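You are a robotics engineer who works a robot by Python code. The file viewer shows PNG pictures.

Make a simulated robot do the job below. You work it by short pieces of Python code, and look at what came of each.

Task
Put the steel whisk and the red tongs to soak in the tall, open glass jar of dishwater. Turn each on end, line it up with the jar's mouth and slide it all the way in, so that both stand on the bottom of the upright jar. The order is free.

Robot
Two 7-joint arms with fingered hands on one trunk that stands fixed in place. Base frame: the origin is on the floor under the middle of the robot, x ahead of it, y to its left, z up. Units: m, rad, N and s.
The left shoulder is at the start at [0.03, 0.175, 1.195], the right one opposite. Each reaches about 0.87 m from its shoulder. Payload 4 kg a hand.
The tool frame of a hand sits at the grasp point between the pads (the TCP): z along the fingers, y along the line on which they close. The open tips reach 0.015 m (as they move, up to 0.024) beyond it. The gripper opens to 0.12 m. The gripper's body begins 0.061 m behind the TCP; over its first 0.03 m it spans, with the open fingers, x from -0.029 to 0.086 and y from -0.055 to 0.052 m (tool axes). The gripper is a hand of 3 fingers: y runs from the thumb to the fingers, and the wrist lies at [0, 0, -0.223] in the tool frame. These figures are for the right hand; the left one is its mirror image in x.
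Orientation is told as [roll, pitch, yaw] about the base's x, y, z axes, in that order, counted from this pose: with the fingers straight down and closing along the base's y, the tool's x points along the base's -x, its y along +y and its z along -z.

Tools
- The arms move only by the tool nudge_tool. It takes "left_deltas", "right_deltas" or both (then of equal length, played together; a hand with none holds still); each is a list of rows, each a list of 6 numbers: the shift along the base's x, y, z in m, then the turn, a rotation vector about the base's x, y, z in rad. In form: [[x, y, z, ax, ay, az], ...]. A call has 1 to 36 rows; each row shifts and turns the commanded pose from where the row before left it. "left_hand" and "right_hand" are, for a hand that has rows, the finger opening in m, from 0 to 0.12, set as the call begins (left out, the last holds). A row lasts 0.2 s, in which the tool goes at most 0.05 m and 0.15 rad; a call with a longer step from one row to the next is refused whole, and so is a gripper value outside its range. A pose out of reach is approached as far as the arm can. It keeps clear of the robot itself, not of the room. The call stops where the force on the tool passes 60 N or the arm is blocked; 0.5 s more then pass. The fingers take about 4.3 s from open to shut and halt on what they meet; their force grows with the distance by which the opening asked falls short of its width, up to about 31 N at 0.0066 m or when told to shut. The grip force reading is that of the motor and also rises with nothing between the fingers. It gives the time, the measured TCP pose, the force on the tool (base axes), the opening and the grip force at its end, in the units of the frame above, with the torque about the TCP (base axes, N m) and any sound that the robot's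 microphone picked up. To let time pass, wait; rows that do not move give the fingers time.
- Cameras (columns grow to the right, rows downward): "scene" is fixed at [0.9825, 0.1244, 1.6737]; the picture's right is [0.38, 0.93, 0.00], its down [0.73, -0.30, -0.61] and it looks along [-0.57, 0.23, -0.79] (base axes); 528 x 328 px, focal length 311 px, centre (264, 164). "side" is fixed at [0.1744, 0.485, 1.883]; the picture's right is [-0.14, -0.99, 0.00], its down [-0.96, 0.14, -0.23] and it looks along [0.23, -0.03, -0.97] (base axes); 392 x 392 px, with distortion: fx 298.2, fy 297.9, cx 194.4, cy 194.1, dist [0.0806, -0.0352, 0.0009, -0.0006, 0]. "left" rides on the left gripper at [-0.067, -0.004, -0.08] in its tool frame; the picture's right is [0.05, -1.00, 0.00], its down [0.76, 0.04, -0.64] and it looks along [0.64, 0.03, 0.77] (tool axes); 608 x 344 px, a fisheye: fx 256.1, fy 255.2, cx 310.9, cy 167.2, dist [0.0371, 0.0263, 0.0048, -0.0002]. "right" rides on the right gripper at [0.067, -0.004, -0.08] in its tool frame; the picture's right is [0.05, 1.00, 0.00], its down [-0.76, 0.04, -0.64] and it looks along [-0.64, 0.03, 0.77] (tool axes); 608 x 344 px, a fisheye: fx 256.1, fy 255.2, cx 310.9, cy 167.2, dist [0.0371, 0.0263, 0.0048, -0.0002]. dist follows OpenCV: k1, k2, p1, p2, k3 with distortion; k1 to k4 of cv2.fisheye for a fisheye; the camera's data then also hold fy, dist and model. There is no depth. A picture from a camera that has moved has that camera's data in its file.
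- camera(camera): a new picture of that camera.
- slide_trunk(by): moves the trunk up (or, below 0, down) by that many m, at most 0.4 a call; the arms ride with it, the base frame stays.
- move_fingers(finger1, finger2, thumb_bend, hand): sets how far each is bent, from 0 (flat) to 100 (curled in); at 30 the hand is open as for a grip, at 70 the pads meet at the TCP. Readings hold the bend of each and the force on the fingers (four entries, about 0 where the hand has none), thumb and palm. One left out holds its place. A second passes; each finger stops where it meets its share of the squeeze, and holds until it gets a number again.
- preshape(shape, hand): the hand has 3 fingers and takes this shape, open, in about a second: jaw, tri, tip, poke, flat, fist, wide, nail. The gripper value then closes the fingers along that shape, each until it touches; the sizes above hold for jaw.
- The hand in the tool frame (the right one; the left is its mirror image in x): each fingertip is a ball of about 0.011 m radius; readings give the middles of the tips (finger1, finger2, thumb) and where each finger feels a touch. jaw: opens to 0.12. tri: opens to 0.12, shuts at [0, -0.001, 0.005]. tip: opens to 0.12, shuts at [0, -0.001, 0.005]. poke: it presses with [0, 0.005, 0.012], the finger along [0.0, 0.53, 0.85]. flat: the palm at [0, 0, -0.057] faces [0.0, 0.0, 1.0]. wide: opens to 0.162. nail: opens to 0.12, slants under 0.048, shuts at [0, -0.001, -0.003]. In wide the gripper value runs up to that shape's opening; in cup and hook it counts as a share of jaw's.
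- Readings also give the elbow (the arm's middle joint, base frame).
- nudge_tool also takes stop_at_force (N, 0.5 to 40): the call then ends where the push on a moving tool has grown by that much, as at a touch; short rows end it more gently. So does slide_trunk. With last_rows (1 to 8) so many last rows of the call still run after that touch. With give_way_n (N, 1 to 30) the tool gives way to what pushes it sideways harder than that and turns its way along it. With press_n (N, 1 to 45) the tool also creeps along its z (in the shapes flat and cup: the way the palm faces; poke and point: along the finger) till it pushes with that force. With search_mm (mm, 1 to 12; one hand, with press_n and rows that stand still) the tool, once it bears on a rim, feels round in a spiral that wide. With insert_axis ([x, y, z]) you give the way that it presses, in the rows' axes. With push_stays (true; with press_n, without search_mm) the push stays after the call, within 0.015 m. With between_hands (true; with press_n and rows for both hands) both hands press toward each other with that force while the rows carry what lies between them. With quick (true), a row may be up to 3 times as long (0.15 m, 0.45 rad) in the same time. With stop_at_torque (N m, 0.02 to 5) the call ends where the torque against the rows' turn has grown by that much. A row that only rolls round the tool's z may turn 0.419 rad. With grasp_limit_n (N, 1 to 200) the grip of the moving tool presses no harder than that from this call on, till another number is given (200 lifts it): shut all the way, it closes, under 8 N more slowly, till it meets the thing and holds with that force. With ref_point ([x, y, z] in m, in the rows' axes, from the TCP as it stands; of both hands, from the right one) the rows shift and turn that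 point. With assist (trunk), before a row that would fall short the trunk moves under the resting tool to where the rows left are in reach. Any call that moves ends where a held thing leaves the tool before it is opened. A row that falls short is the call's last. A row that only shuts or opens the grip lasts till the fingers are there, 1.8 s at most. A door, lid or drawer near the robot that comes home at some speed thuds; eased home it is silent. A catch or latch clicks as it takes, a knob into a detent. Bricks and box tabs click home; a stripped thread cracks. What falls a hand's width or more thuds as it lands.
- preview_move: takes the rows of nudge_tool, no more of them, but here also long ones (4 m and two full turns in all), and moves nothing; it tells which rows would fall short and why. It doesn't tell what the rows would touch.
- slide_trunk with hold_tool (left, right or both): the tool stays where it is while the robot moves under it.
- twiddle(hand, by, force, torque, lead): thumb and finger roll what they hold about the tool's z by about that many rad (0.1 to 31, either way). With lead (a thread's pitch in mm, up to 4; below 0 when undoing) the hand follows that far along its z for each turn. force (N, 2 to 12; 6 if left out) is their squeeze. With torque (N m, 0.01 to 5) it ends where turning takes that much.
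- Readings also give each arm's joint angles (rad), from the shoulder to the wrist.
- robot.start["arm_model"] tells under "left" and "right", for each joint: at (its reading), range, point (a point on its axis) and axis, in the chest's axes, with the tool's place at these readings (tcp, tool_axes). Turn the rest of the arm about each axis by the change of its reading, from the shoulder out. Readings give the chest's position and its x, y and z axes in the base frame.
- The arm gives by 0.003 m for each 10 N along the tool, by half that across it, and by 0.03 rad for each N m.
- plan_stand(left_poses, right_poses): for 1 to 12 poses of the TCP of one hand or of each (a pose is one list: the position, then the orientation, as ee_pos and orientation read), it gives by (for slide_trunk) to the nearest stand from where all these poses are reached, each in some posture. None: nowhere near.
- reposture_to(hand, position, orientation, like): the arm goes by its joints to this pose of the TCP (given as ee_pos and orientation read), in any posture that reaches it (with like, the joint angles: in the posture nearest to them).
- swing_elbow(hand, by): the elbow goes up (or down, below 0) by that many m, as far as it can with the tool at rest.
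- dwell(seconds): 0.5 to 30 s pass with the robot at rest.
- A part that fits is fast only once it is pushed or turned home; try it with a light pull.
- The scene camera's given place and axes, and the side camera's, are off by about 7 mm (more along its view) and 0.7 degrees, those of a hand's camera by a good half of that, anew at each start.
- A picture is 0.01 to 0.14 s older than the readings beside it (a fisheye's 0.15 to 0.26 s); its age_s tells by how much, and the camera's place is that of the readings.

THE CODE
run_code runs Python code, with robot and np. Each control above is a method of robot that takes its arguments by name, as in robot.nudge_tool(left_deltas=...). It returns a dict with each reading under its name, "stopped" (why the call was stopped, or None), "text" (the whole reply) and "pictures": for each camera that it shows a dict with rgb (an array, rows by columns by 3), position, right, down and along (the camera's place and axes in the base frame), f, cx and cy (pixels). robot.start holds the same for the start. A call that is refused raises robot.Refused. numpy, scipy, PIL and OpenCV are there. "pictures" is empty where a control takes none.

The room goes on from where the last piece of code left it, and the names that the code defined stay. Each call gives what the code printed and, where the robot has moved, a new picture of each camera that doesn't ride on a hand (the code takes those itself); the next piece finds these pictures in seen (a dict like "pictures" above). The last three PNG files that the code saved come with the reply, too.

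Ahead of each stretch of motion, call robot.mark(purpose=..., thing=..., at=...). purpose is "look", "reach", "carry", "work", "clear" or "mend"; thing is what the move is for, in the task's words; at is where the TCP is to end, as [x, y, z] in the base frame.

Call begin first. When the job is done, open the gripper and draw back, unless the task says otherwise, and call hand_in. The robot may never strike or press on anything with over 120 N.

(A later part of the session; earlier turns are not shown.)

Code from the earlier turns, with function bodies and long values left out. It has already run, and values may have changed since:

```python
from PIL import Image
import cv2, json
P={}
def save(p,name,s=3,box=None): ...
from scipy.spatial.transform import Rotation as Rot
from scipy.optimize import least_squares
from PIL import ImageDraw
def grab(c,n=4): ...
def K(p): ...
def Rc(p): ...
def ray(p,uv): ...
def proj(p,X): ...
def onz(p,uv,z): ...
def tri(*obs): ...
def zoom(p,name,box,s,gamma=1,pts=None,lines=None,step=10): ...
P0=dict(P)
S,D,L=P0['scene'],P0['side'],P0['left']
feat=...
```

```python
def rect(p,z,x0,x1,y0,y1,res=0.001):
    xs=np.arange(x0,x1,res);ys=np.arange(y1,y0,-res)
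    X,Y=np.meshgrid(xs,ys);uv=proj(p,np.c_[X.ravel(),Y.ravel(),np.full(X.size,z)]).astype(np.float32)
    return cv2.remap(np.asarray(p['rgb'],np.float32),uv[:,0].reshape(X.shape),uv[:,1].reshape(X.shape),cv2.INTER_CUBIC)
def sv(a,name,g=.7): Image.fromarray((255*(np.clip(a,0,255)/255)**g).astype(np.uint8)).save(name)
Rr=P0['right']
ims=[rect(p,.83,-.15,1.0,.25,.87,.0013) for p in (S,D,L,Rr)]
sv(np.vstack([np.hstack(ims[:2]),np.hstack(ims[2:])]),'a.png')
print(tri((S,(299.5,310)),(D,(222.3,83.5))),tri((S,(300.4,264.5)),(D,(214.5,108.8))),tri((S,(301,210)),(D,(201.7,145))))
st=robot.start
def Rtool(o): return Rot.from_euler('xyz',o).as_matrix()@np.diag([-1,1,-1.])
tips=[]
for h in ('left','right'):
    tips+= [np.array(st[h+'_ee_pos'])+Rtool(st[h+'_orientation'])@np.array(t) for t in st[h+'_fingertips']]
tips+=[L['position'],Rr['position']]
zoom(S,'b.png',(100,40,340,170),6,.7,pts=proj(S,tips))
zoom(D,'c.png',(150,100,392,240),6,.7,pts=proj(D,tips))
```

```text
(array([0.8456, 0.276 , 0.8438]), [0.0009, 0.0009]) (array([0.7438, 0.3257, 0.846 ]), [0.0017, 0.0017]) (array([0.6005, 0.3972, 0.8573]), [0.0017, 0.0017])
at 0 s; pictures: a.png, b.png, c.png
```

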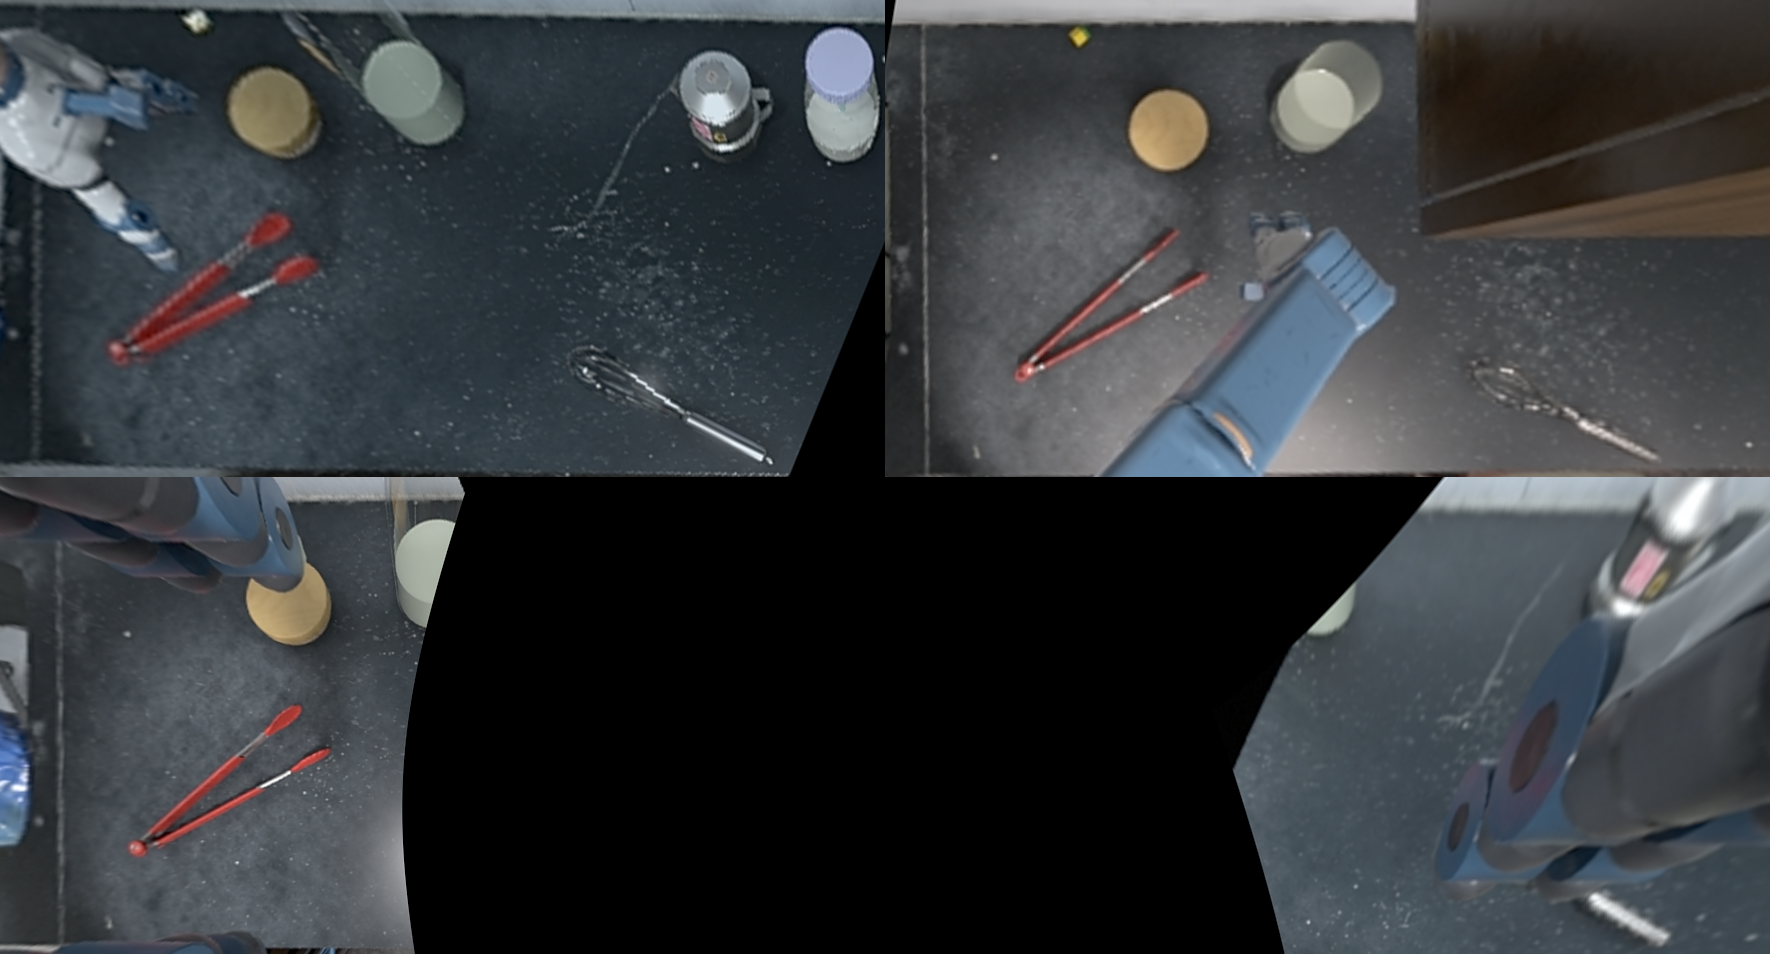

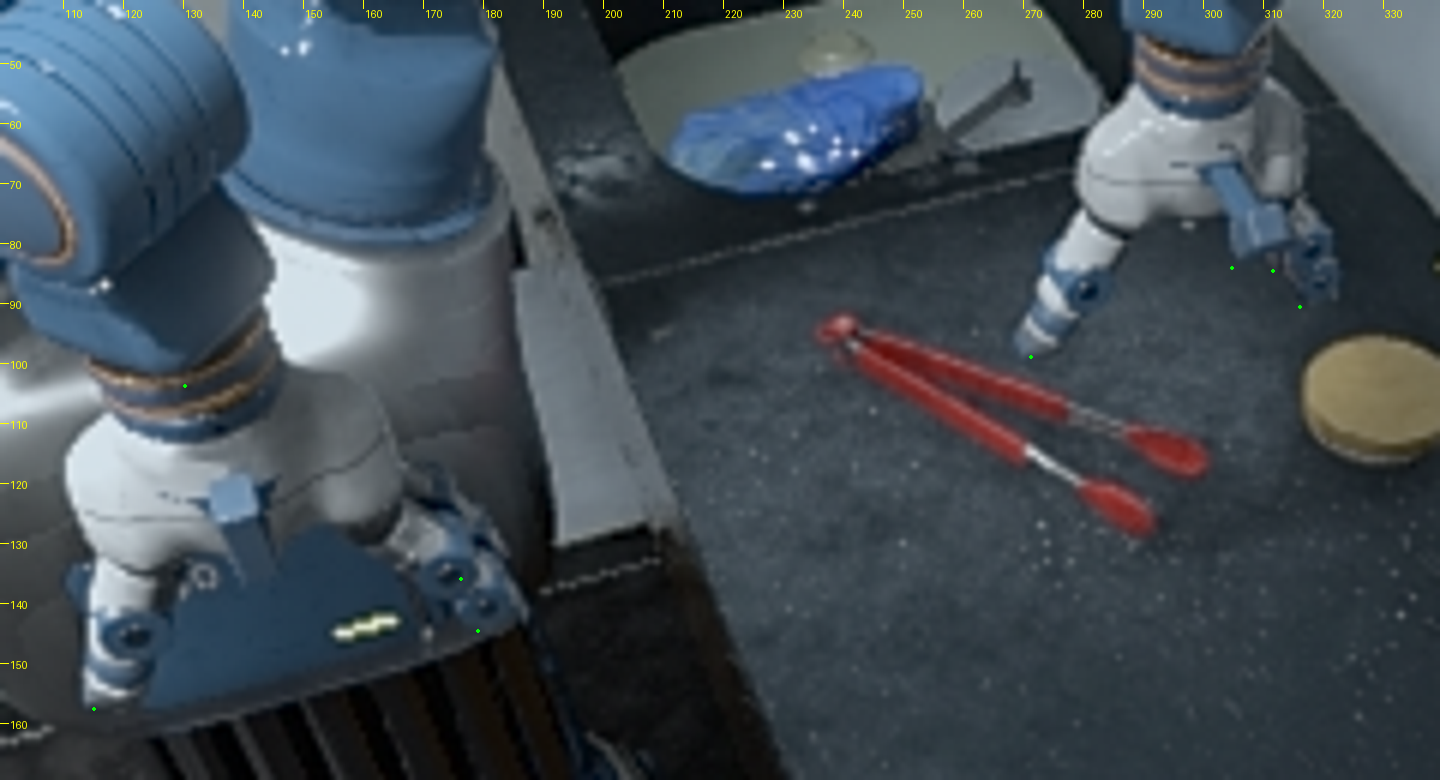

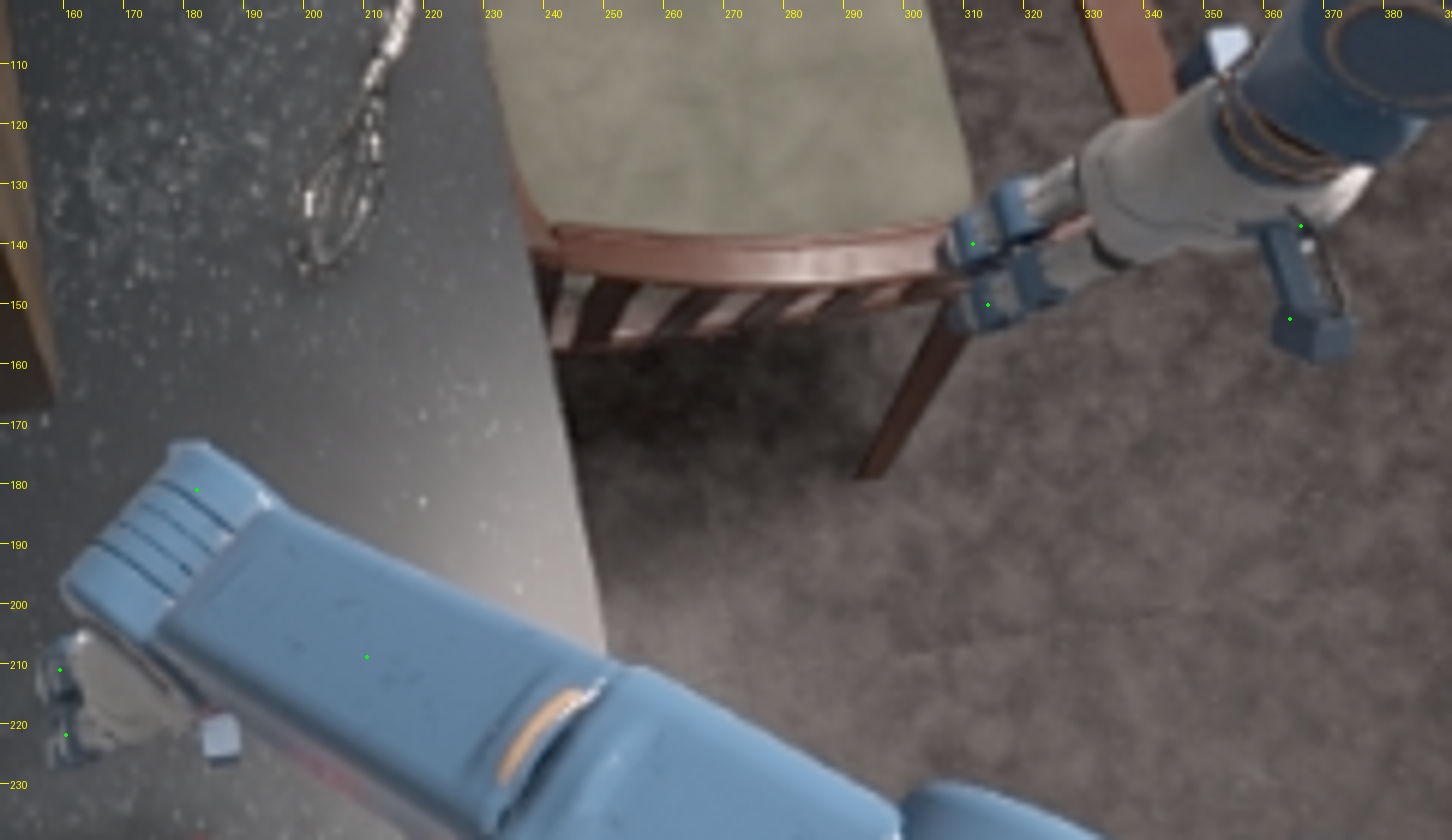

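```python
from scipy.ndimage import gaussian_filter as gf
def corr(p,c,x):
    # x: rotvec (camera axes), shift (camera axes)
    q=dict(p);R=Rc(p);R2=R@Rot.from_rotvec(x[:3]).as_matrix()
    q['right'],q['down'],q['along']=R2.T;q['position']=p['position']+R@x[3:];return q
CAL={c:np.zeros(6) for c in P0}
def cal(p,c): return corr(p,c,CAL[c])
box=(-.15,1.0,.25,.87);res=.001
def hp(a):
    g=np.log(a.mean(2).clip(0)+10); return (gf(g,1.6)-gf(g,7)).astype(np.float32)
def matches(pa,pb,z,srch=25,w=30,thr=.5,stp=30):
    ra=rect(pa,z,*box,res);rb=rect(pb,z,*box,res);A=hp(ra);B=hp(rb);out=[]
    for i in range(w+srch,A.shape[0]-w-srch,stp):
        for j in range(w+srch,A.shape[1]-w-srch,stp):
            t=A[i-w:i+w+1,j-w:j+w+1]
            if t.std()>.05 or t.std()<.003: continue
            m=cv2.matchTemplate(B[i-w-srch:i+w+srch+1,j-w-srch:j+w+srch+1],t,cv2.TM_CCOEFF_NORMED)
            k=np.unravel_index(m.argmax(),m.shape)
            if m.max()<thr or min(k)==0 or max(k)==2*srch: continue
            di,dj=k[0]-srch,k[1]-srch
            if B[i+di-w:i+di+w+1,j+dj-w:j+dj+w+1].std()>.06: continue
            ca=ra[i-w:i+w+1,j-w:j+w+1]
            if (ca[...,0]-ca[...,1]).max()>25: continue
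            f=lambda a,b,c:(a-c)/(2*(a-2*b+c))
            di+=f(m[k[0]-1,k[1]],m[k],m[k[0]+1,k[1]]);dj+=f(m[k[0],k[1]-1],m[k],m[k[0],k[1]+1])
            Xa=[box[0]+j*res,box[3]-i*res,z];Xb=[Xa[0]+dj*res,Xa[1]-di*res,z]
            out.append((proj(pa,Xa)[0],proj(pb,Xb)[0],Xa,Xb,m.max()))
    return out
names=list(P0)
known=[('scene',tips[2],(271.3,96.8)),('scene',tips[5],(116.7,155.5)),('side',tips[3],(312.5,150.5)),('side',tips[4],(310,140.3))]
zc=.83
for it,(sr,th) in enumerate([(25,.55),(8,.5)]):
    M=[]
    for a,b in [('scene','side'),('side','left'),('scene','left'),('scene','right'),('side','right')]:
        m=matches(cal(P0[a],a),cal(P0[b],b),zc,sr,thr=th);print(a,b,len(m));M.append((a,b,m))
    def resid(x):
        C={c:corr(P0[c],c,x[6*i:6*i+6]) for i,c in enumerate(names)};r=[]
        for a,b,m in M:
            for u,v,*_ in m: r+=list((onz(C[a],u,x[-1])-onz(C[b],v,x[-1]))[:2]/.0015)
        for k,v in feat.items():
            if k!='sp2':
                obs=list(zip([C['scene'],C['side'],C['left']],v));X=tri(*obs)[0]
                for p,uv in obs: r+=list((proj(p,X)[0]-uv)/1.)
        for c,X,uv in known: r+=list((proj(C[c],X)[0]-uv)/1.2)
        r=np.array(r);r=np.sign(r)*np.sqrt(2*(np.sqrt(1+r*r)-1))
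        pr=np.concatenate([[.008]*3+[.004,.004,.007]]*2+[[.005]*3+[.0025]*3]*2)
        return np.r_[r,x[:-1]/pr]
    s=least_squares(resid,np.r_[np.concatenate([CAL[c] for c in names]),zc],x_scale=.01,diff_step=None)
    for i,c in enumerate(names): CAL[c]=s.x[6*i:6*i+6]
    zc=s.x[-1];print(CAL,zc,np.median(abs(s.fun)),np.sqrt(np.linalg.inv(s.jac.T@s.jac)[-1,-1]))
S,D,L,Rr=[cal(P0[c],c) for c in names]
for k,v in feat.items(): print(k,tri(*zip([S,D,L],v)))
print('lid',tri((S,(329.7,104.3)),(D,(129.8,263.2))))
print('water',tri((S,(361.4,130.7)),(D,(116.3,209.8))))
print('rim',tri((S,(370.5,106)),(D,(107.4,203))))
print(tri((S,(299.5,310)),(D,(222.3,83.5))),tri((S,(300.4,264.5)),(D,(214.5,108.8))),tri((S,(301,210)),(D,(201.7,145))))
```

```text
scene side 67
side left 73
scene left 43
scene right 80
side right 29
{'scene': array([-0.0136, -0.0069, -0.0066,  0.0013, -0.0031, -0.0019]), 'side': array([ 0.0077,  0.0006,  0.0129,  0.0009, -0.0002,  0.001 ]), 'left': array([-0.0074,  0.0011,  0.0055,  0.0011,  0.0008,  0.0018]), 'right': array([-0.0015, -0.0025, -0.0016,  0.0034,  0.0001, -0.0016])} 0.8238120601405425 0.13053275627685013 0.0024116178506348607
scene side 73
side left 89
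scene left 62
scene right 92
side right 40
{'scene': array([-0.0136, -0.0066, -0.0067,  0.0011, -0.0031, -0.0028]), 'side': array([ 0.0078,  0.0005,  0.013 ,  0.0007, -0.0002,  0.0002]), 'left': array([-0.0067,  0.0008,  0.0051,  0.001 ,  0.0012,  0.0014]), 'right': array([-0.0027, -0.0013, -0.0012,  0.0034, -0.0006, -0.001 ])} 0.8237739344470449 0.12617423683648288 0.0023915250653764974
tipA (array([0.2777, 0.5134, 0.8385]), [0.0008, 0.001, 0.0009])
tipB (array([0.2405, 0.5694, 0.8385]), [0.0003, 0.0004, 0.0007])
A1 (array([0.2303, 0.4864, 0.8433]), [0.0005, 0.0001, 0.0005])
A2 (array([0.1919, 0.4656, 0.8439]), [0.0019, 0.0008, 0.0017])
B1 (array([0.197 , 0.5327, 0.8416]), [0.001, 0.001, 0.0001])
B2 (array([0.1644, 0.5049, 0.8404]), [0.0009, 0.0004, 0.0005])
ring (array([0.038 , 0.39  , 0.8445]), [0.0008, 0.0014, 0.0006])
sp1 (array([0.2383, 0.4572, 0.8251]), [0.0008, 0.0003, 0.0009])
sp2 (array([0.1534, 0.3747, 0.8592]), [0.0128, 0.0075, 0.0164])
lid (array([0.2285, 0.6983, 0.8481]), [0.0005, 0.0005])
water (array([0.4115, 0.72  , 0.8724]), [0.0003, 0.0003])
rim (array([0.4107, 0.7191, 0.9876]), [0.0013, 0.0013])
(array([0.8536, 0.2692, 0.8467]), [0.0008, 0.0008]) (array([0.752 , 0.319 , 0.8475]), [0.002, 0.002]) (array([0.6088, 0.3908, 0.8565]), [0.0003, 0.0003])
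at 0 s; pictures: none, as the robot has not moved
```

```python
def circ(c,r,z):
    t=np.linspace(0,2*np.pi,40);return np.c_[c[0]+r*np.cos(t),c[1]+r*np.sin(t),np.full(40,z)]
J=np.array([.4112,.7198])
cs=np.vstack([circ(J,.0475,.826),circ(J,.0455,.8724),circ(J,.0475,.99)])
ims=[zoom(S,None,(335,85,395,155),10,.7,pts=proj(S,cs)),zoom(D,None,(83,175,143,245),10,.7,pts=proj(D,cs)),zoom(S,None,(335,85,395,155),10,.7)]
Image.fromarray(np.hstack([np.array(i) for i in ims])).save('a.png')
zoom(L,'b.png',(0,0,170,110),8,.9,pts=proj(L,cs))
zoom(S,'c.png',(340,0,528,200),6,.6)
print('wall',onz(D,(83.5,183),zc),onz(D,(94,377),zc),onz(S,(380,124),zc),onz(S,(437,184),zc))
def ony(p,uv,y):
    o,d=ray(p,uv); return o+d*(y-o[1])/d[1]
for uv in [(418,0),(502,58),(527,77)]: print('cab-wall',ony(S,uv,.84))
for uv in [(404,41),(449,80),(429,118),(387,83)]: print('socket',ony(S,uv,.835))
for uv in [(159,167),(147,169),(80,180),(0,191),(138,0),(103,0),(66,0)]:
    print(uv,[onz(D,uv,z) for z in (1.3,1.35,1.4,1.45)])
```

```text
wall [0.5418 0.8394 0.8238] [-0.0908  0.8435  0.8238] [0.3733 0.8398 0.8238] [0.672  0.8564 0.8238]
cab-wall [0.3271 0.84   1.2639]
cab-wall [0.6162 0.84   1.2648]
cab-wall [0.6845 0.84   1.2622]
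socket [0.3385 0.835  1.1487]
socket [0.5338 0.835  1.1464]
socket [0.5399 0.835  1.0105]
socket [0.3362 0.835  0.9902]
(159, 167) [array([0.3869, 0.5257, 1.3   ]), array([0.3687, 0.5222, 1.35  ]), array([0.3505, 0.5186, 1.4   ]), array([0.3322, 0.5151, 1.45  ])]
(147, 169) [array([0.3864, 0.5506, 1.3   ]), array([0.3683, 0.5449, 1.35  ]), array([0.3501, 0.5392, 1.4   ]), array([0.3319, 0.5335, 1.45  ])]
(80, 180) [array([0.3841, 0.6861, 1.3   ]), array([0.3661, 0.6688, 1.35  ]), array([0.3481, 0.6515, 1.4   ]), array([0.3301, 0.6342, 1.45  ])]
(0, 191) [array([0.3854, 0.8397, 1.3   ]), array([0.3673, 0.8092, 1.35  ]), array([0.3492, 0.7787, 1.4   ]), array([0.3311, 0.7482, 1.45  ])]
(138, 0) [array([0.8006, 0.5191, 1.3   ]), array([0.7469, 0.5161, 1.35  ]), array([0.6931, 0.5131, 1.4   ]), array([0.6394, 0.5101, 1.45  ])]
(103, 0) [array([0.8121, 0.5992, 1.3   ]), array([0.7574, 0.5894, 1.35  ]), array([0.7027, 0.5795, 1.4   ]), array([0.648 , 0.5696, 1.45  ])]
(66, 0) [array([0.8238, 0.6833, 1.3   ]), array([0.7681, 0.6662, 1.35  ]), array([0.7124, 0.6491, 1.4   ]), array([0.6567, 0.6321, 1.45  ])]
at 0 s; pictures: a.png, b.png, c.png
```

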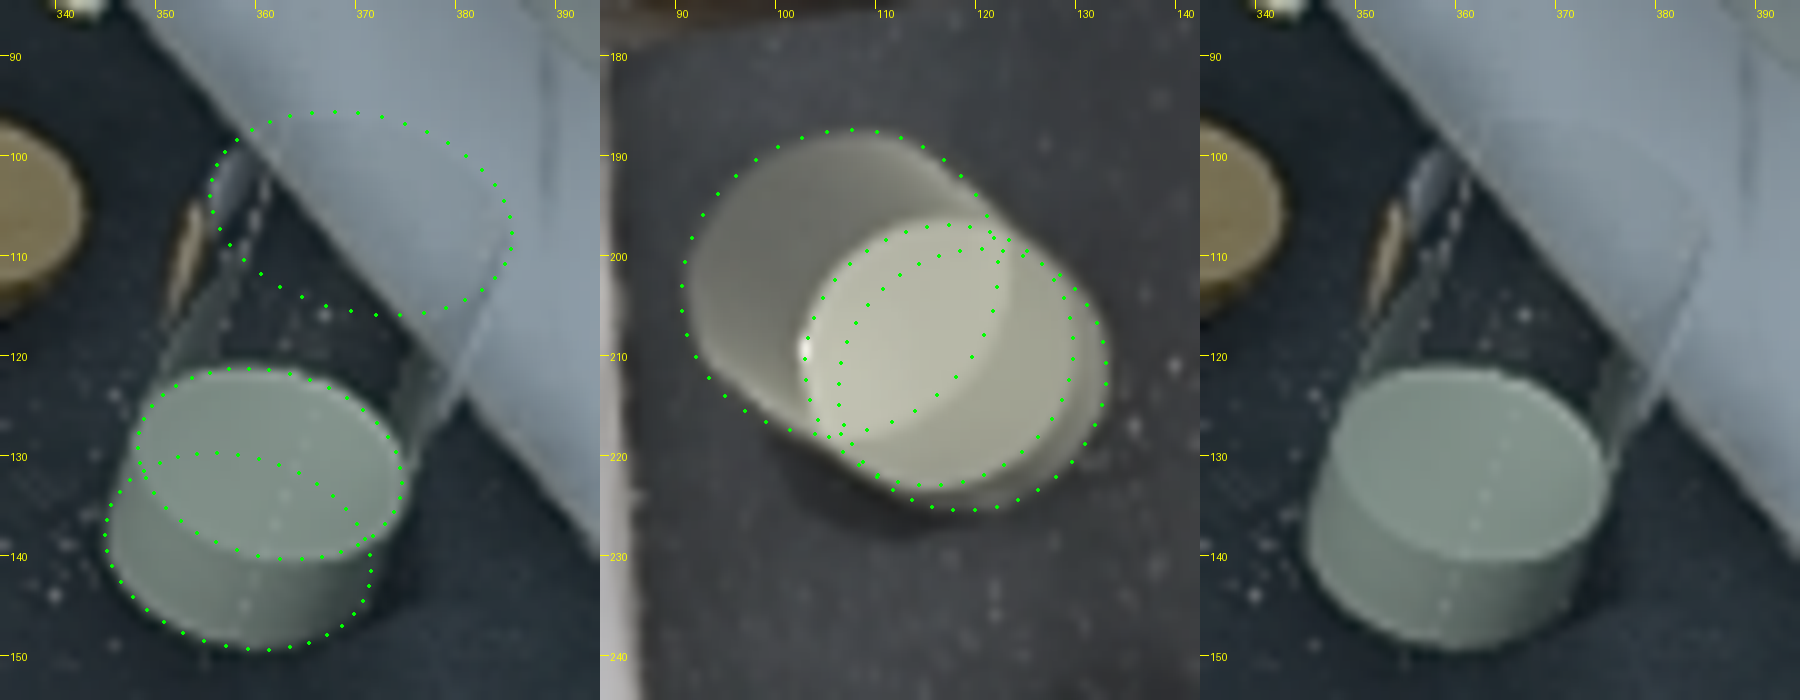

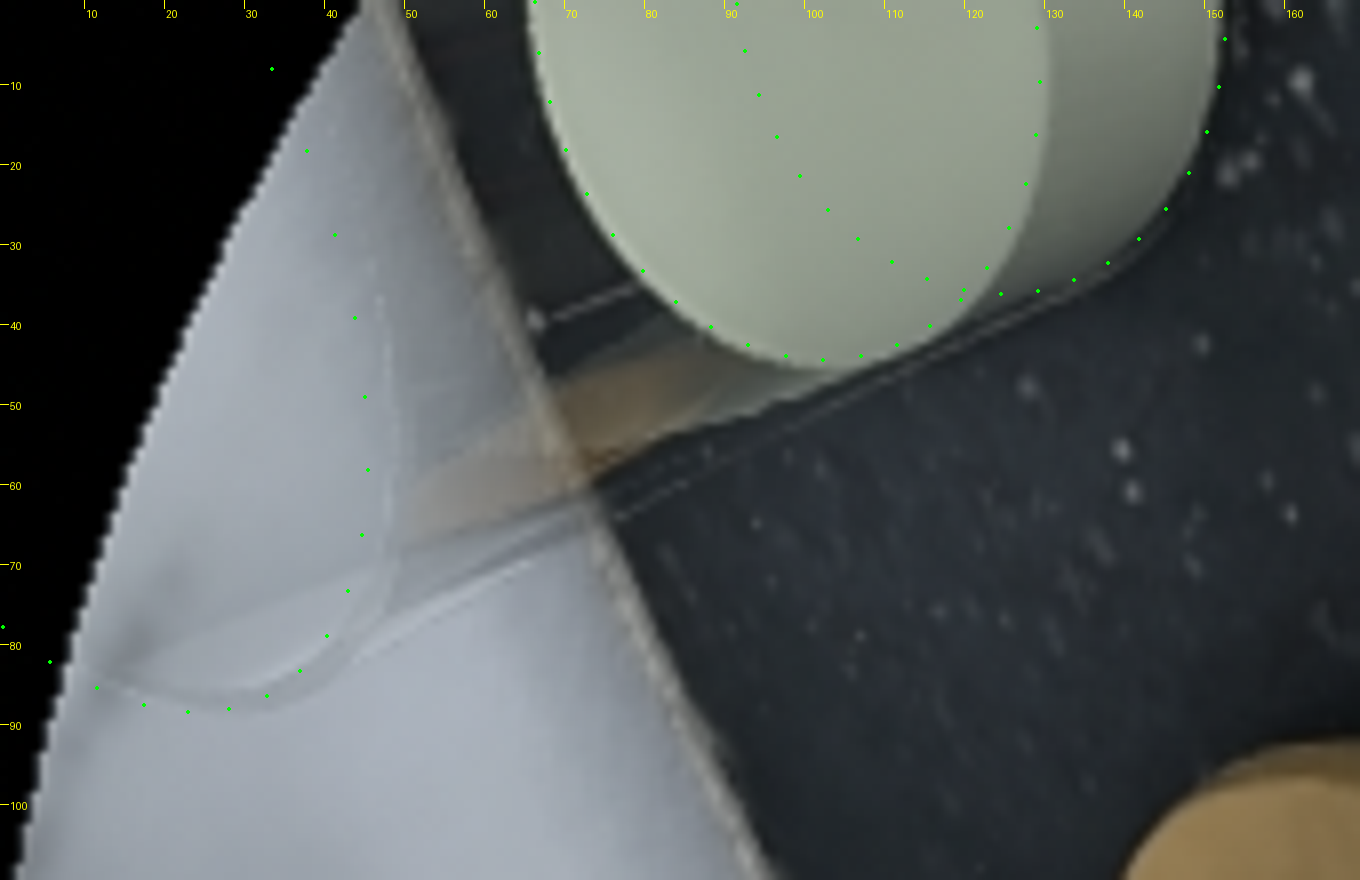

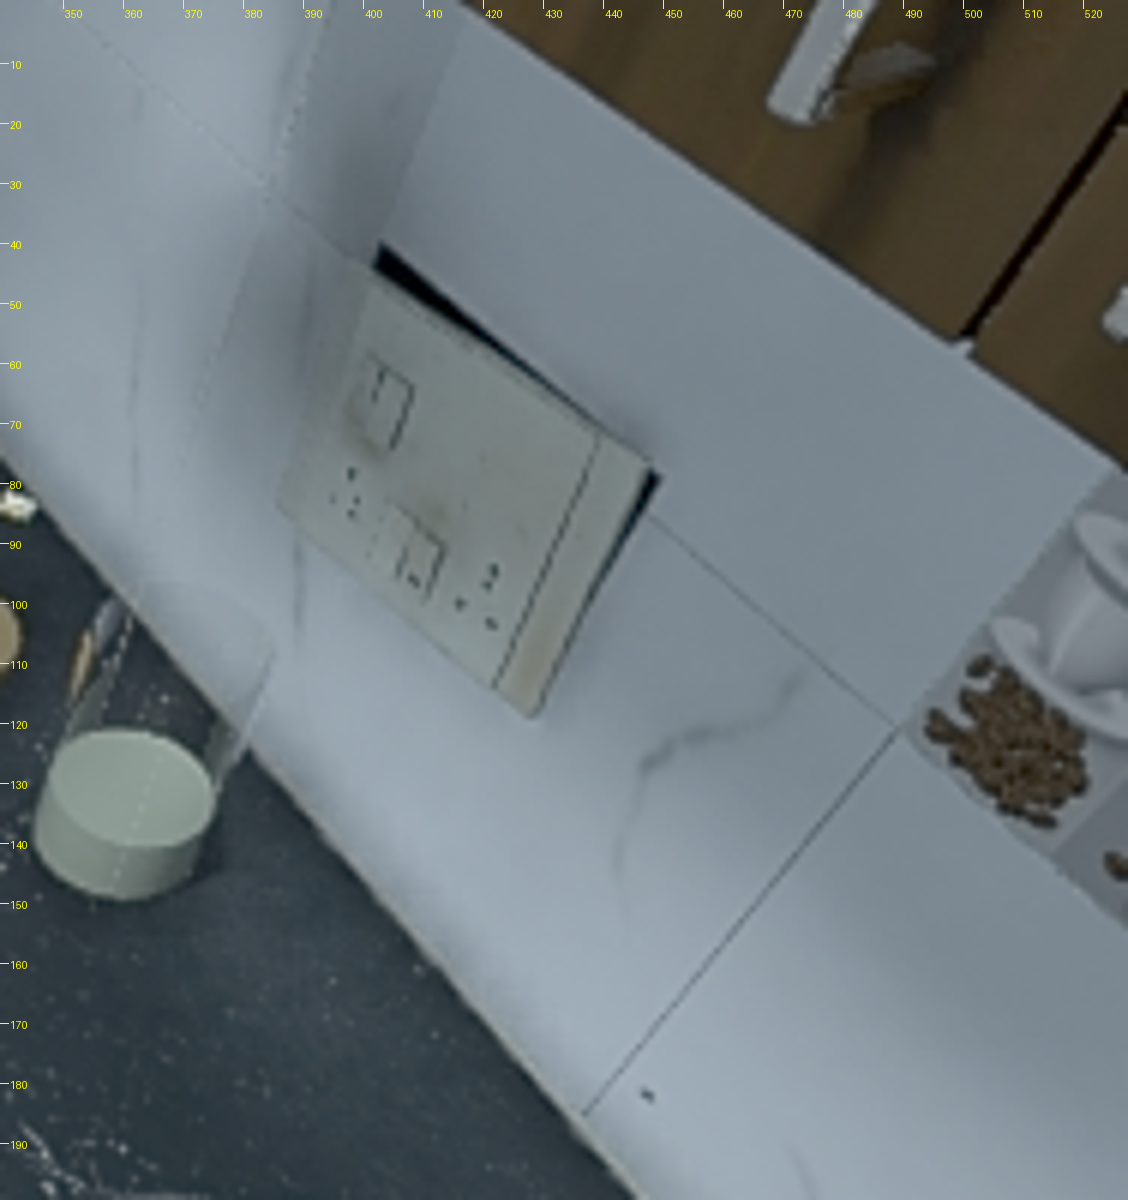

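```python
from scipy.interpolate import PchipInterpolator, CubicSpline
def hv(deg): a=np.radians(deg); return np.array([np.cos(a),np.sin(a),0])
def RT(yaw,pitch=0,roll=0): return Rtool(np.radians([roll,pitch,yaw]))
def rows_from(fn,vmax=.04,wmax=.13,ease=True,nmin=2):
    t=np.linspace(0,1,401);Q=[fn(u) for u in t]
    c=np.r_[0,np.cumsum([max(np.linalg.norm(Q[i+1][0]-Q[i][0])/vmax,Rot.from_matrix(Q[i+1][1]@Q[i][1].T).magnitude()/wmax)+1e-9 for i in range(400)])]
    n=max(nmin,int(np.ceil(c[-1]+(1.4 if ease else 0))));w=np.ones(n)
    if ease and n>=4: w[[0,-1]]=.45;w[[1,-2]]=.85
    u=np.interp(np.r_[0,np.cumsum(w)]/w.sum()*c[-1],c,t);Q=[fn(x) for x in u]
    return [list(map(float,np.r_[Q[i+1][0]-Q[i][0],Rot.from_matrix(Q[i+1][1]@Q[i][1].T).as_rotvec()])) for i in range(n)]
def way(W,ts=None):
    W=np.array(W,float);ts=np.linspace(0,1,len(W)) if ts is None else ts
    f=PchipInterpolator(ts,W);return lambda u:(f(u)[:3],RT(*f(u)[3:]))
def show(r):
    for k in ['stopped','time','left_ee_pos','left_orientation','left_ft_force','left_moment','left_finger_gap','left_finger_force','left_bend','left_finger forces','left_fingertips','left_joint angles','left_elbow','chest position']: print(k,r.get(k))
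    print([l for l in r['text'].split('\n') if not l.startswith(('left_','right_','chest','time','trunk'))], {k:v for k,v in r.items() if k not in robot.start})
cur=np.r_[st['left_ee_pos'],0,0,0]
tt=np.array([.2591,.5414,0]);g=tt-.207*hv(34.4)
pre=np.r_[g[:2],.925,-145.6,0,0]
r1=rows_from(way([cur,np.r_[.15,.445,1.01,-90,0,0],pre],[0,.6,1]),wmax=.145);print(len(r1),g)
print(robot.preview_move(left_deltas=r1)['text'])
for s_,ph in [(.22,0),(.19,-20),(.19,-35),(.05,0),(.05,-10),(.07,-15),(.1,-20)]:
    p=np.array([.6088,.3908,.853])+s_*hv(-26.4)
    print(s_,ph,robot.plan_stand(left_poses=[list(p)+[0,float(np.radians(ph)),float(np.radians(-26.4))]])['text'])
print('socket',tri((S,(402,44)),(D,(45,238))),tri((S,(386,82)),(D,(69,237))))
```

```text
19 [0.0883 0.4245 0.    ]
every row is in reach
left fingertips at the last pose, as now bent (base frame): [[0.116, 0.356, 0.921], [0.14, 0.373, 0.921], [0.047, 0.483, 0.923]]
0.22 0 by: None
0.19 -20 by: None
0.19 -35 by: None
0.05 0 by: None
0.05 -10 by: None
0.07 -15 by: None
0.1 -20 by: None
socket (array([0.3142, 0.8497, 1.1188]), [0.0067, 0.0067]) (array([0.3262, 0.8384, 0.9858]), [0.0009, 0.0009])
at 0 s; pictures: scene, side
```

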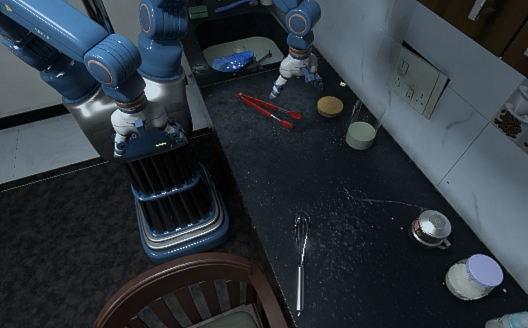

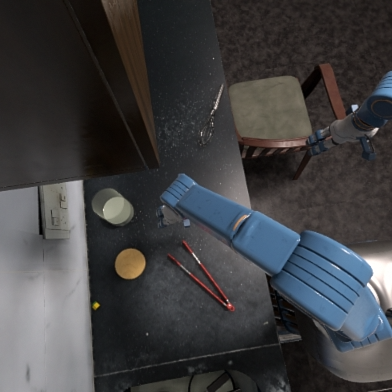

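```python
def rowto(a,b):
    return list(map(float,np.r_[b[0]-a[0],Rot.from_matrix(b[1]@a[1].T).as_rotvec()]))
a=(cur[:3],RT(0))
for s_,ph in [(.22,-45),(.19,-35),(.19,-45),(0,0),(.035,0),(.05,-10),(.05,-20),(.07,-20),(.1,-25)]:
    p=np.array([.6088,.3908,.853])+s_*hv(-26.4);R=RT(-26.4,ph)
    w=p-.223*R[:,2]
    print(s_,ph,np.linalg.norm((w-[.03,.175,0])[:2]),np.linalg.norm((w-[.03,.175,1.195])),robot.plan_stand(left_poses=[list(p)+[0,float(np.radians(ph)),float(np.radians(-26.4))]])['text'])
    print('   ',robot.preview_move(left_deltas=[rowto(a,(p,R))])['text'].split('left fingertips')[0])
```

```text
0.22 -45 0.6619039307175291 0.6870872593429229 by: None
    left hand would fall short: row 1 (row 1: the arm is stretched; short by 0.056 m and 0.087 rad; no clear posture reaches the last pose from here; with assist the robot looks for a place from which the rows are in reach)

0.19 -35 0.6617408108169179 0.6806516443342105 by: None
    left hand would fall short: row 1 (row 1: the arm is stretched; short by 0.049 m and 0.07 rad; no clear posture reaches the last pose from here; with assist the robot looks for a place from which the rows are in reach)

0.19 -45 0.6402567926403308 0.6662588453252513 by: None
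    left hand would fall short: row 1 (row 1: the arm is stretched; short by 0.028 m and 0.052 rad; the last pose is in reach with the trunk moved by -0.1 m; with assist the robot looks for a place from which the rows are in reach)

0 0 0.6177208754769423 0.6290787550060803 by: None
    every row is in reach

0.035 0 0.6421667062851301 0.6530995932176749 by: None
    left hand would fall short: row 1 (row 1: the arm is stretched; short by 0.011 m and 0.017 rad; the last pose is in reach with the trunk moved by -0.05 m; with assist the robot looks for a place from which the rows are in reach)

0.05 -10 0.6254874271270247 0.6373486584916125 by: None
    every row is in reach

0.05 -20 0.6000595009086869 0.6145030690346454 by: -0.1
    every row is in reach

0.07 -20 0.6134492748048986 0.6275847592005973 by: None
    every row is in reach

0.1 -25 0.6216719200456281 0.6372174898117554 by: None
    every row is in reach
at 0 s; pictures: scene, side
```

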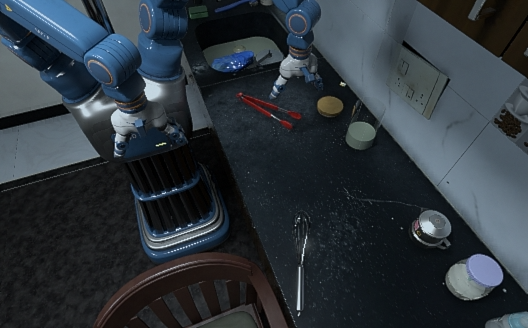

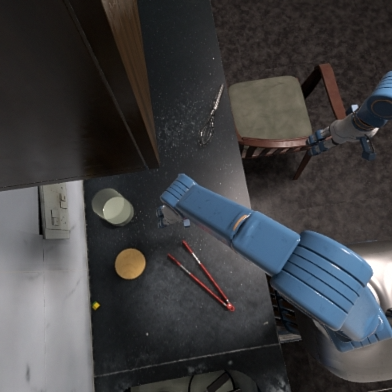

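```python
W=[cur,np.r_[.15,.445,1.01,-90,0,0],pre,np.r_[g[:2],.851,-145.6,0,0],np.r_[g[:2]+.005,.92,-140,0,0],[.15,.46,1.02,-80,-12,0],[.24,.53,1.12,-10,-38,0],[.34,.63,1.205,42,-72,0],[.411,.72,1.225,60,-90,0],[.411,.72,1.1,60,-90,0],[.43,.75,1.035,60,-83,0]]
f=way(W);Q=[f(u) for u in np.linspace(0,1,31)]
print(robot.preview_move(left_deltas=[rowto(Q[i],Q[i+1]) for i in range(30)])['text'])
CMD=[cur.copy()]
def go(W,ts=None,vmax=.04,wmax=.14,ease=True,preview=False,tail=0,**kw):
    W=[CMD[0]]+[np.array(w,float) for w in W]
    rows=rows_from(way(W,ts),vmax,wmax,ease)+[[0.]*6]*tail
    if preview: print(len(rows),robot.preview_move(left_deltas=rows)['text']);return
    r=robot.nudge_tool(left_deltas=rows,**kw)
    CMD[0]=W[-1].copy()
    if r['stopped']: print('STOPPED',r['stopped'])
    return r
robot.mark(purpose='reach',thing='red tongs',at=[float(g[0]),float(g[1]),.851])
r=go([np.r_[.15,.445,1.01,-90,0,0],pre],[0,.6,1],wmax=.145,left_hand=.065);show(r)
L1=cal(grab('left'),'left')
FP={k:tri(*zip([S,D,L],v))[0] for k,v in feat.items() if k!='sp2'}
zoom(L1,'a.png',(0,0,608,344),2.6,.8,pts=proj(L1,list(FP.values())+[np.r_[g[:2],.842]]),step=20)
```

```text
every row is in reach
left fingertips at the last pose, as now bent (base frame): [[0.371, 0.791, 1.05], [0.369, 0.787, 1.02], [0.493, 0.716, 1.035]]
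stopped None
time 4.3
left_ee_pos [0.0885, 0.4228, 0.925]
left_orientation [0.001, -0.001, -2.54]
left_ft_force [0.5, -0.3, -0.2]
left_moment [0.01, 0.01, -0.02]
left_finger_gap 0.0642
left_finger_force 0.0
left_bend [49.0, 49.0, 48.0]
left_finger forces [0.0, 0.1, 0.0, 0.1, 0.1, 0.0]
left_fingertips [[-0.0152, 0.0436, 0.0052], [0.0149, 0.043, 0.005], [-0.0001, -0.0444, 0.0033]]
left_joint angles [1.044, 0.253, -0.316, 2.543, -0.182, 0.019, -2.124]
left_elbow [0.0791, 0.3831, 1.4547]
chest position [0.0004, 0.0001, 1.1953]
["left joints allow a turn about the tool's z of: [2.094, -6.283]"] {"left joints allow a turn about the tool's z of": [2.094, -6.283]}
at 4 s; pictures: scene, side, a.png
```

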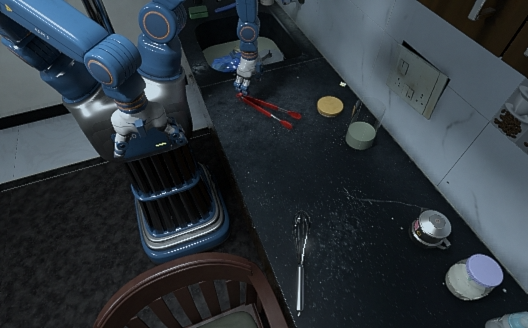

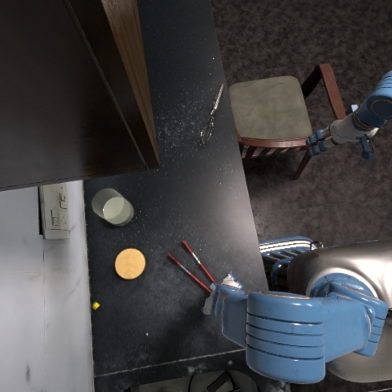

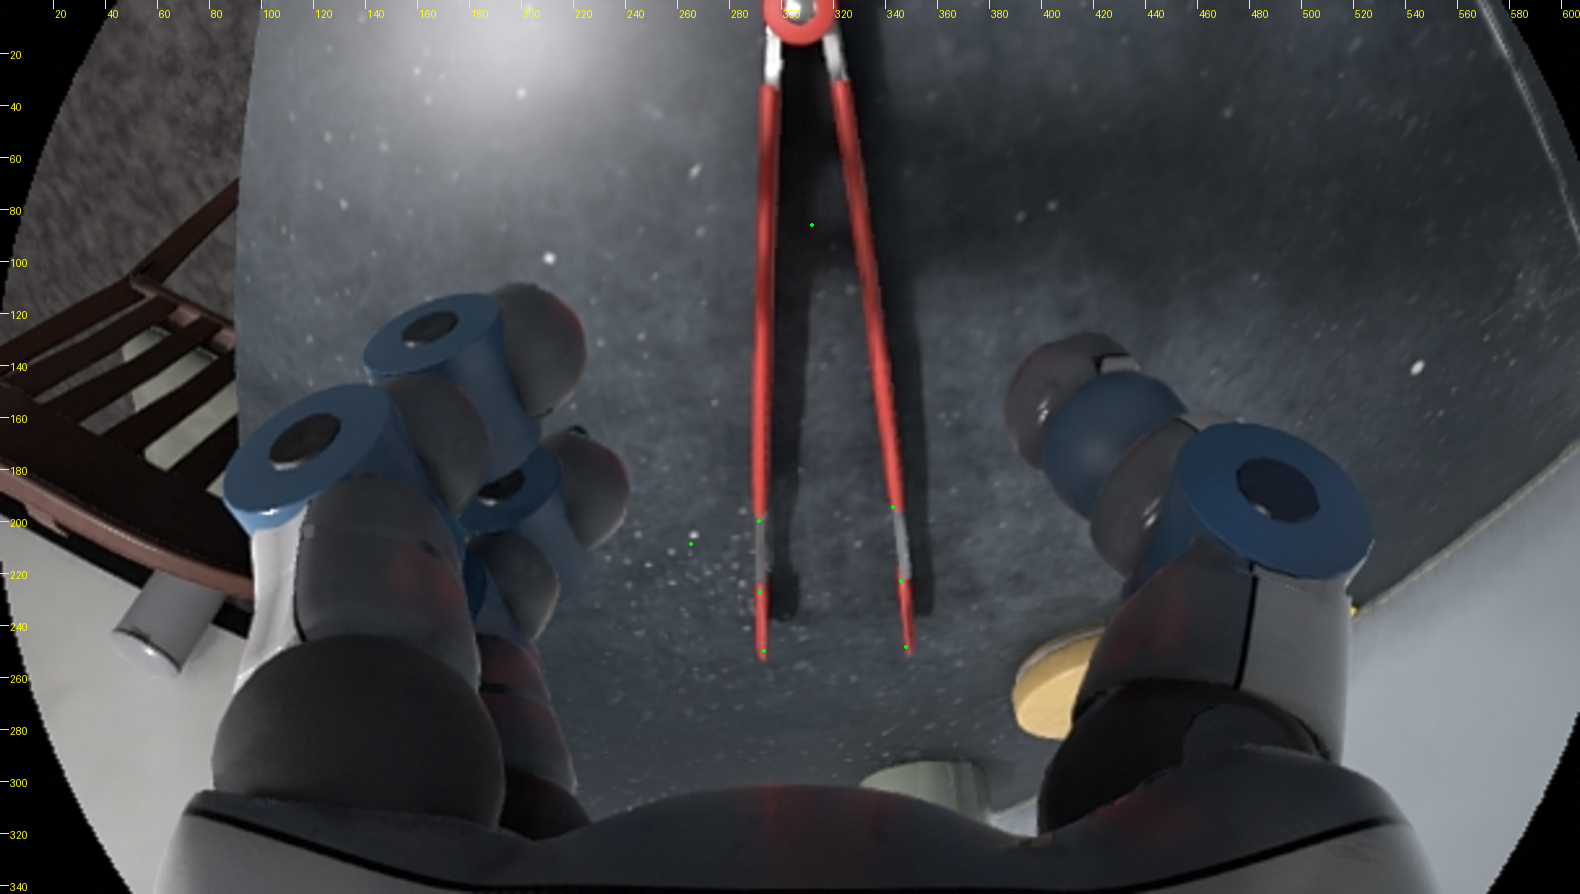

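```python
V={c:(c,P0[c]) for c in names};V['l1']=('left',grab('left'));V['side1']=('side',grab('side',6));V['scene1']=('scene',grab('scene',6))
def cv_(k): return cal(V[k][1],V[k][0])
def addm(pairs,sr=8,th=.55):
    for a,b in pairs:
        m=matches(cv_(a),cv_(b),zc,sr,thr=th);print(a,b,len(m));M.append((a,b,m))
def ba():
    global zc
    def resid(x):
        C={k:corr(p,c,x[6*names.index(c):6*names.index(c)+6]) for k,(c,p) in V.items()};r=[]
        for a,b,m in M:
            for u,v,*_ in m: r+=list((onz(C[a],u,x[-1])-onz(C[b],v,x[-1]))[:2]/.0015)
        for c,X,uv in known: r+=list((proj(C[c],X)[0]-uv)/1.2)
        r=np.array(r);r=np.sign(r)*np.sqrt(2*(np.sqrt(1+r*r)-1))
        pr=np.concatenate([[.008]*3+[.004,.004,.007]]*2+[[.005]*3+[.0025]*3]*2)
        return np.r_[r,x[:-1]/pr]
    s=least_squares(resid,np.r_[np.concatenate([CAL[c] for c in names]),zc],x_scale=.01)
    for i,c in enumerate(names): CAL[c]=s.x[6*i:6*i+6]
    zc=s.x[-1];print(CAL,zc,np.median(abs(s.fun)),np.sqrt(np.linalg.inv(s.jac.T@s.jac)[-1,-1]))
addm([('left','l1'),('side','l1'),('scene1','side1')]);ba()
S,D,L,Rr=[cv_(c) for c in names];L1=cv_('l1')
f1={'tipA':(293,253),'tipB':(349,251),'A1':(292.3,224),'B1':(347,221.5),'A2':(291.5,198),'B2':(344.5,196)}
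for k,v in f1.items(): print(k,tri(*zip([S,D,L,L1],feat[k]+[v])))
print('sp',tri((L,(336.2,99.7)),(L1,(266.3,205.3))),tri((L,(394.6,150.5)),(L1,(210.7,98.7))))
for uv in [(292,36),(326.5,33),(290.5,86),(335,84),(289,180),(346,180),(290.5,240),(351,238)]: print(onz(L1,uv,.843))
print('water',tri((S,(361.4,130.7)),(D,(116.3,209.8))))
```

```text
left l1 31
side l1 38
scene1 side1 174
{'scene': array([-0.0133, -0.0076, -0.0077,  0.0016, -0.0038, -0.0023]), 'side': array([ 0.007 ,  0.0001,  0.0116,  0.0014,  0.0007, -0.0011]), 'left': array([-0.0076,  0.0006,  0.0033,  0.0015,  0.0022,  0.0027]), 'right': array([-0.0025, -0.0004, -0.0023,  0.0032, -0.0014, -0.0017])} 0.8234633489473608 0.12250046721404698 0.001581219231473212
tipA (array([0.277 , 0.5131, 0.8422]), [0.0013, 0.0024, 0.0011, 0.0019])
tipB (array([0.2396, 0.5689, 0.8417]), [0.0016, 0.0014, 0.0015, 0.0022])
A1 (array([0.2279, 0.4863, 0.8422]), [0.0006, 0.0003, 0.0007, 0.0004])
B1 (array([0.195 , 0.5326, 0.8417]), [0.0011, 0.0009, 0.0004, 0.0006])
A2 (array([0.1902, 0.4653, 0.8441]), [0.0018, 0.0008, 0.0018, 0.0003])
B2 (array([0.1634, 0.5048, 0.8424]), [0.0013, 0.0014, 0.0009, 0.0019])
sp (array([0.2358, 0.4577, 0.8231]), [0.0001, 0.0001]) (array([0.1448, 0.3646, 0.823 ]), [0.0005, 0.0005])
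[0.0665 0.3975 0.843 ]
[0.054  0.4144 0.843 ]
[0.0964 0.4133 0.843 ]
[0.0798 0.4378 0.843 ]
[0.1724 0.4534 0.843 ]
[0.1469 0.4956 0.843 ]
[0.2543 0.4985 0.843 ]
[0.2163 0.5551 0.843 ]
water (array([0.4094, 0.7203, 0.8721]), [0.0004, 0.0004])
at 4 s; pictures: none, as the robot has not moved
```

```python
robot.mark(purpose='reach',thing='red tongs',at=[.088,.4256,.848])
r=go([[.088,.426,.848,-145.6,0,0]],vmax=.02);show(r)
if not r['stopped'] and abs(r['left_ft_force'][2])<3:
    r=robot.nudge_tool(left_deltas=[[0]*6],left_hand=0,grasp_limit_n=20);show(r)
L2=cal(grab('left'),'left')
zoom(L2,'a.png',(0,0,608,344),2.6,.8,step=20)
```

```text
stopped None
time 5.9
left_ee_pos [0.0864, 0.4241, 0.8471]
left_orientation [0.001, -0.001, -2.538]
left_ft_force [-1.1, 0.5, -0.5]
left_moment [0.03, 0.0, -0.02]
left_finger_gap 0.0642
left_finger_force 0.0
left_bend [49.0, 49.0, 48.0]
left_finger forces [0.0, 0.0, 0.0, 0.0, 0.0, 0.1]
left_fingertips [[-0.0152, 0.0436, 0.0052], [0.0149, 0.043, 0.005], [-0.0001, -0.0444, 0.0033]]
left_joint angles [1.154, 0.555, -0.236, 2.452, -0.208, -0.197, -2.087]
left_elbow [0.1078, 0.4476, 1.3823]
chest position [0.0006, 0.0002, 1.1953]
["left joints allow a turn about the tool's z of: [2.618, -6.283]"] {"left joints allow a turn about the tool's z of": [2.618, -6.283]}
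stopped None
time 8.0
left_ee_pos [0.0865, 0.424, 0.8468]
left_orientation [-0.001, -0.004, -2.537]
left_ft_force [0.5, -0.1, 0.4]
left_moment [0.04, -0.03, 0.01]
left_finger_gap 0.0353
left_finger_force 19.7
left_bend [72.0, 74.0, 57.0]
left_finger forces [1.9, 0.9, 0.0, 0.1, 2.9, 0.1]
left_fingertips [[-0.0146, 0.0183, 0.0021], [0.0147, 0.0161, 0.0008], [0.0003, -0.0279, 0.0002]]
left_joint angles [1.152, 0.557, -0.236, 2.45, -0.208, -0.197, -2.087]
left_elbow [0.1078, 0.4476, 1.3823]
chest position [0.0005, 0.0001, 1.1953]
["left joints allow a turn about the tool's z of: [2.618, -6.283]"] {'left_mean force': [0.05, -0.12, 0.16], 'left_touch': [[-0.0157, 0.009, 0.0027], [0.0142, 0.0071, 0.0022], [0.0025, -0.0181, 0.003]], 'right_mean force': [0.33, 0.11, -0.09], "left joints allow a turn about the tool's z of": [2.618, -6.283]}
at 8 s; pictures: scene, side, a.png
```

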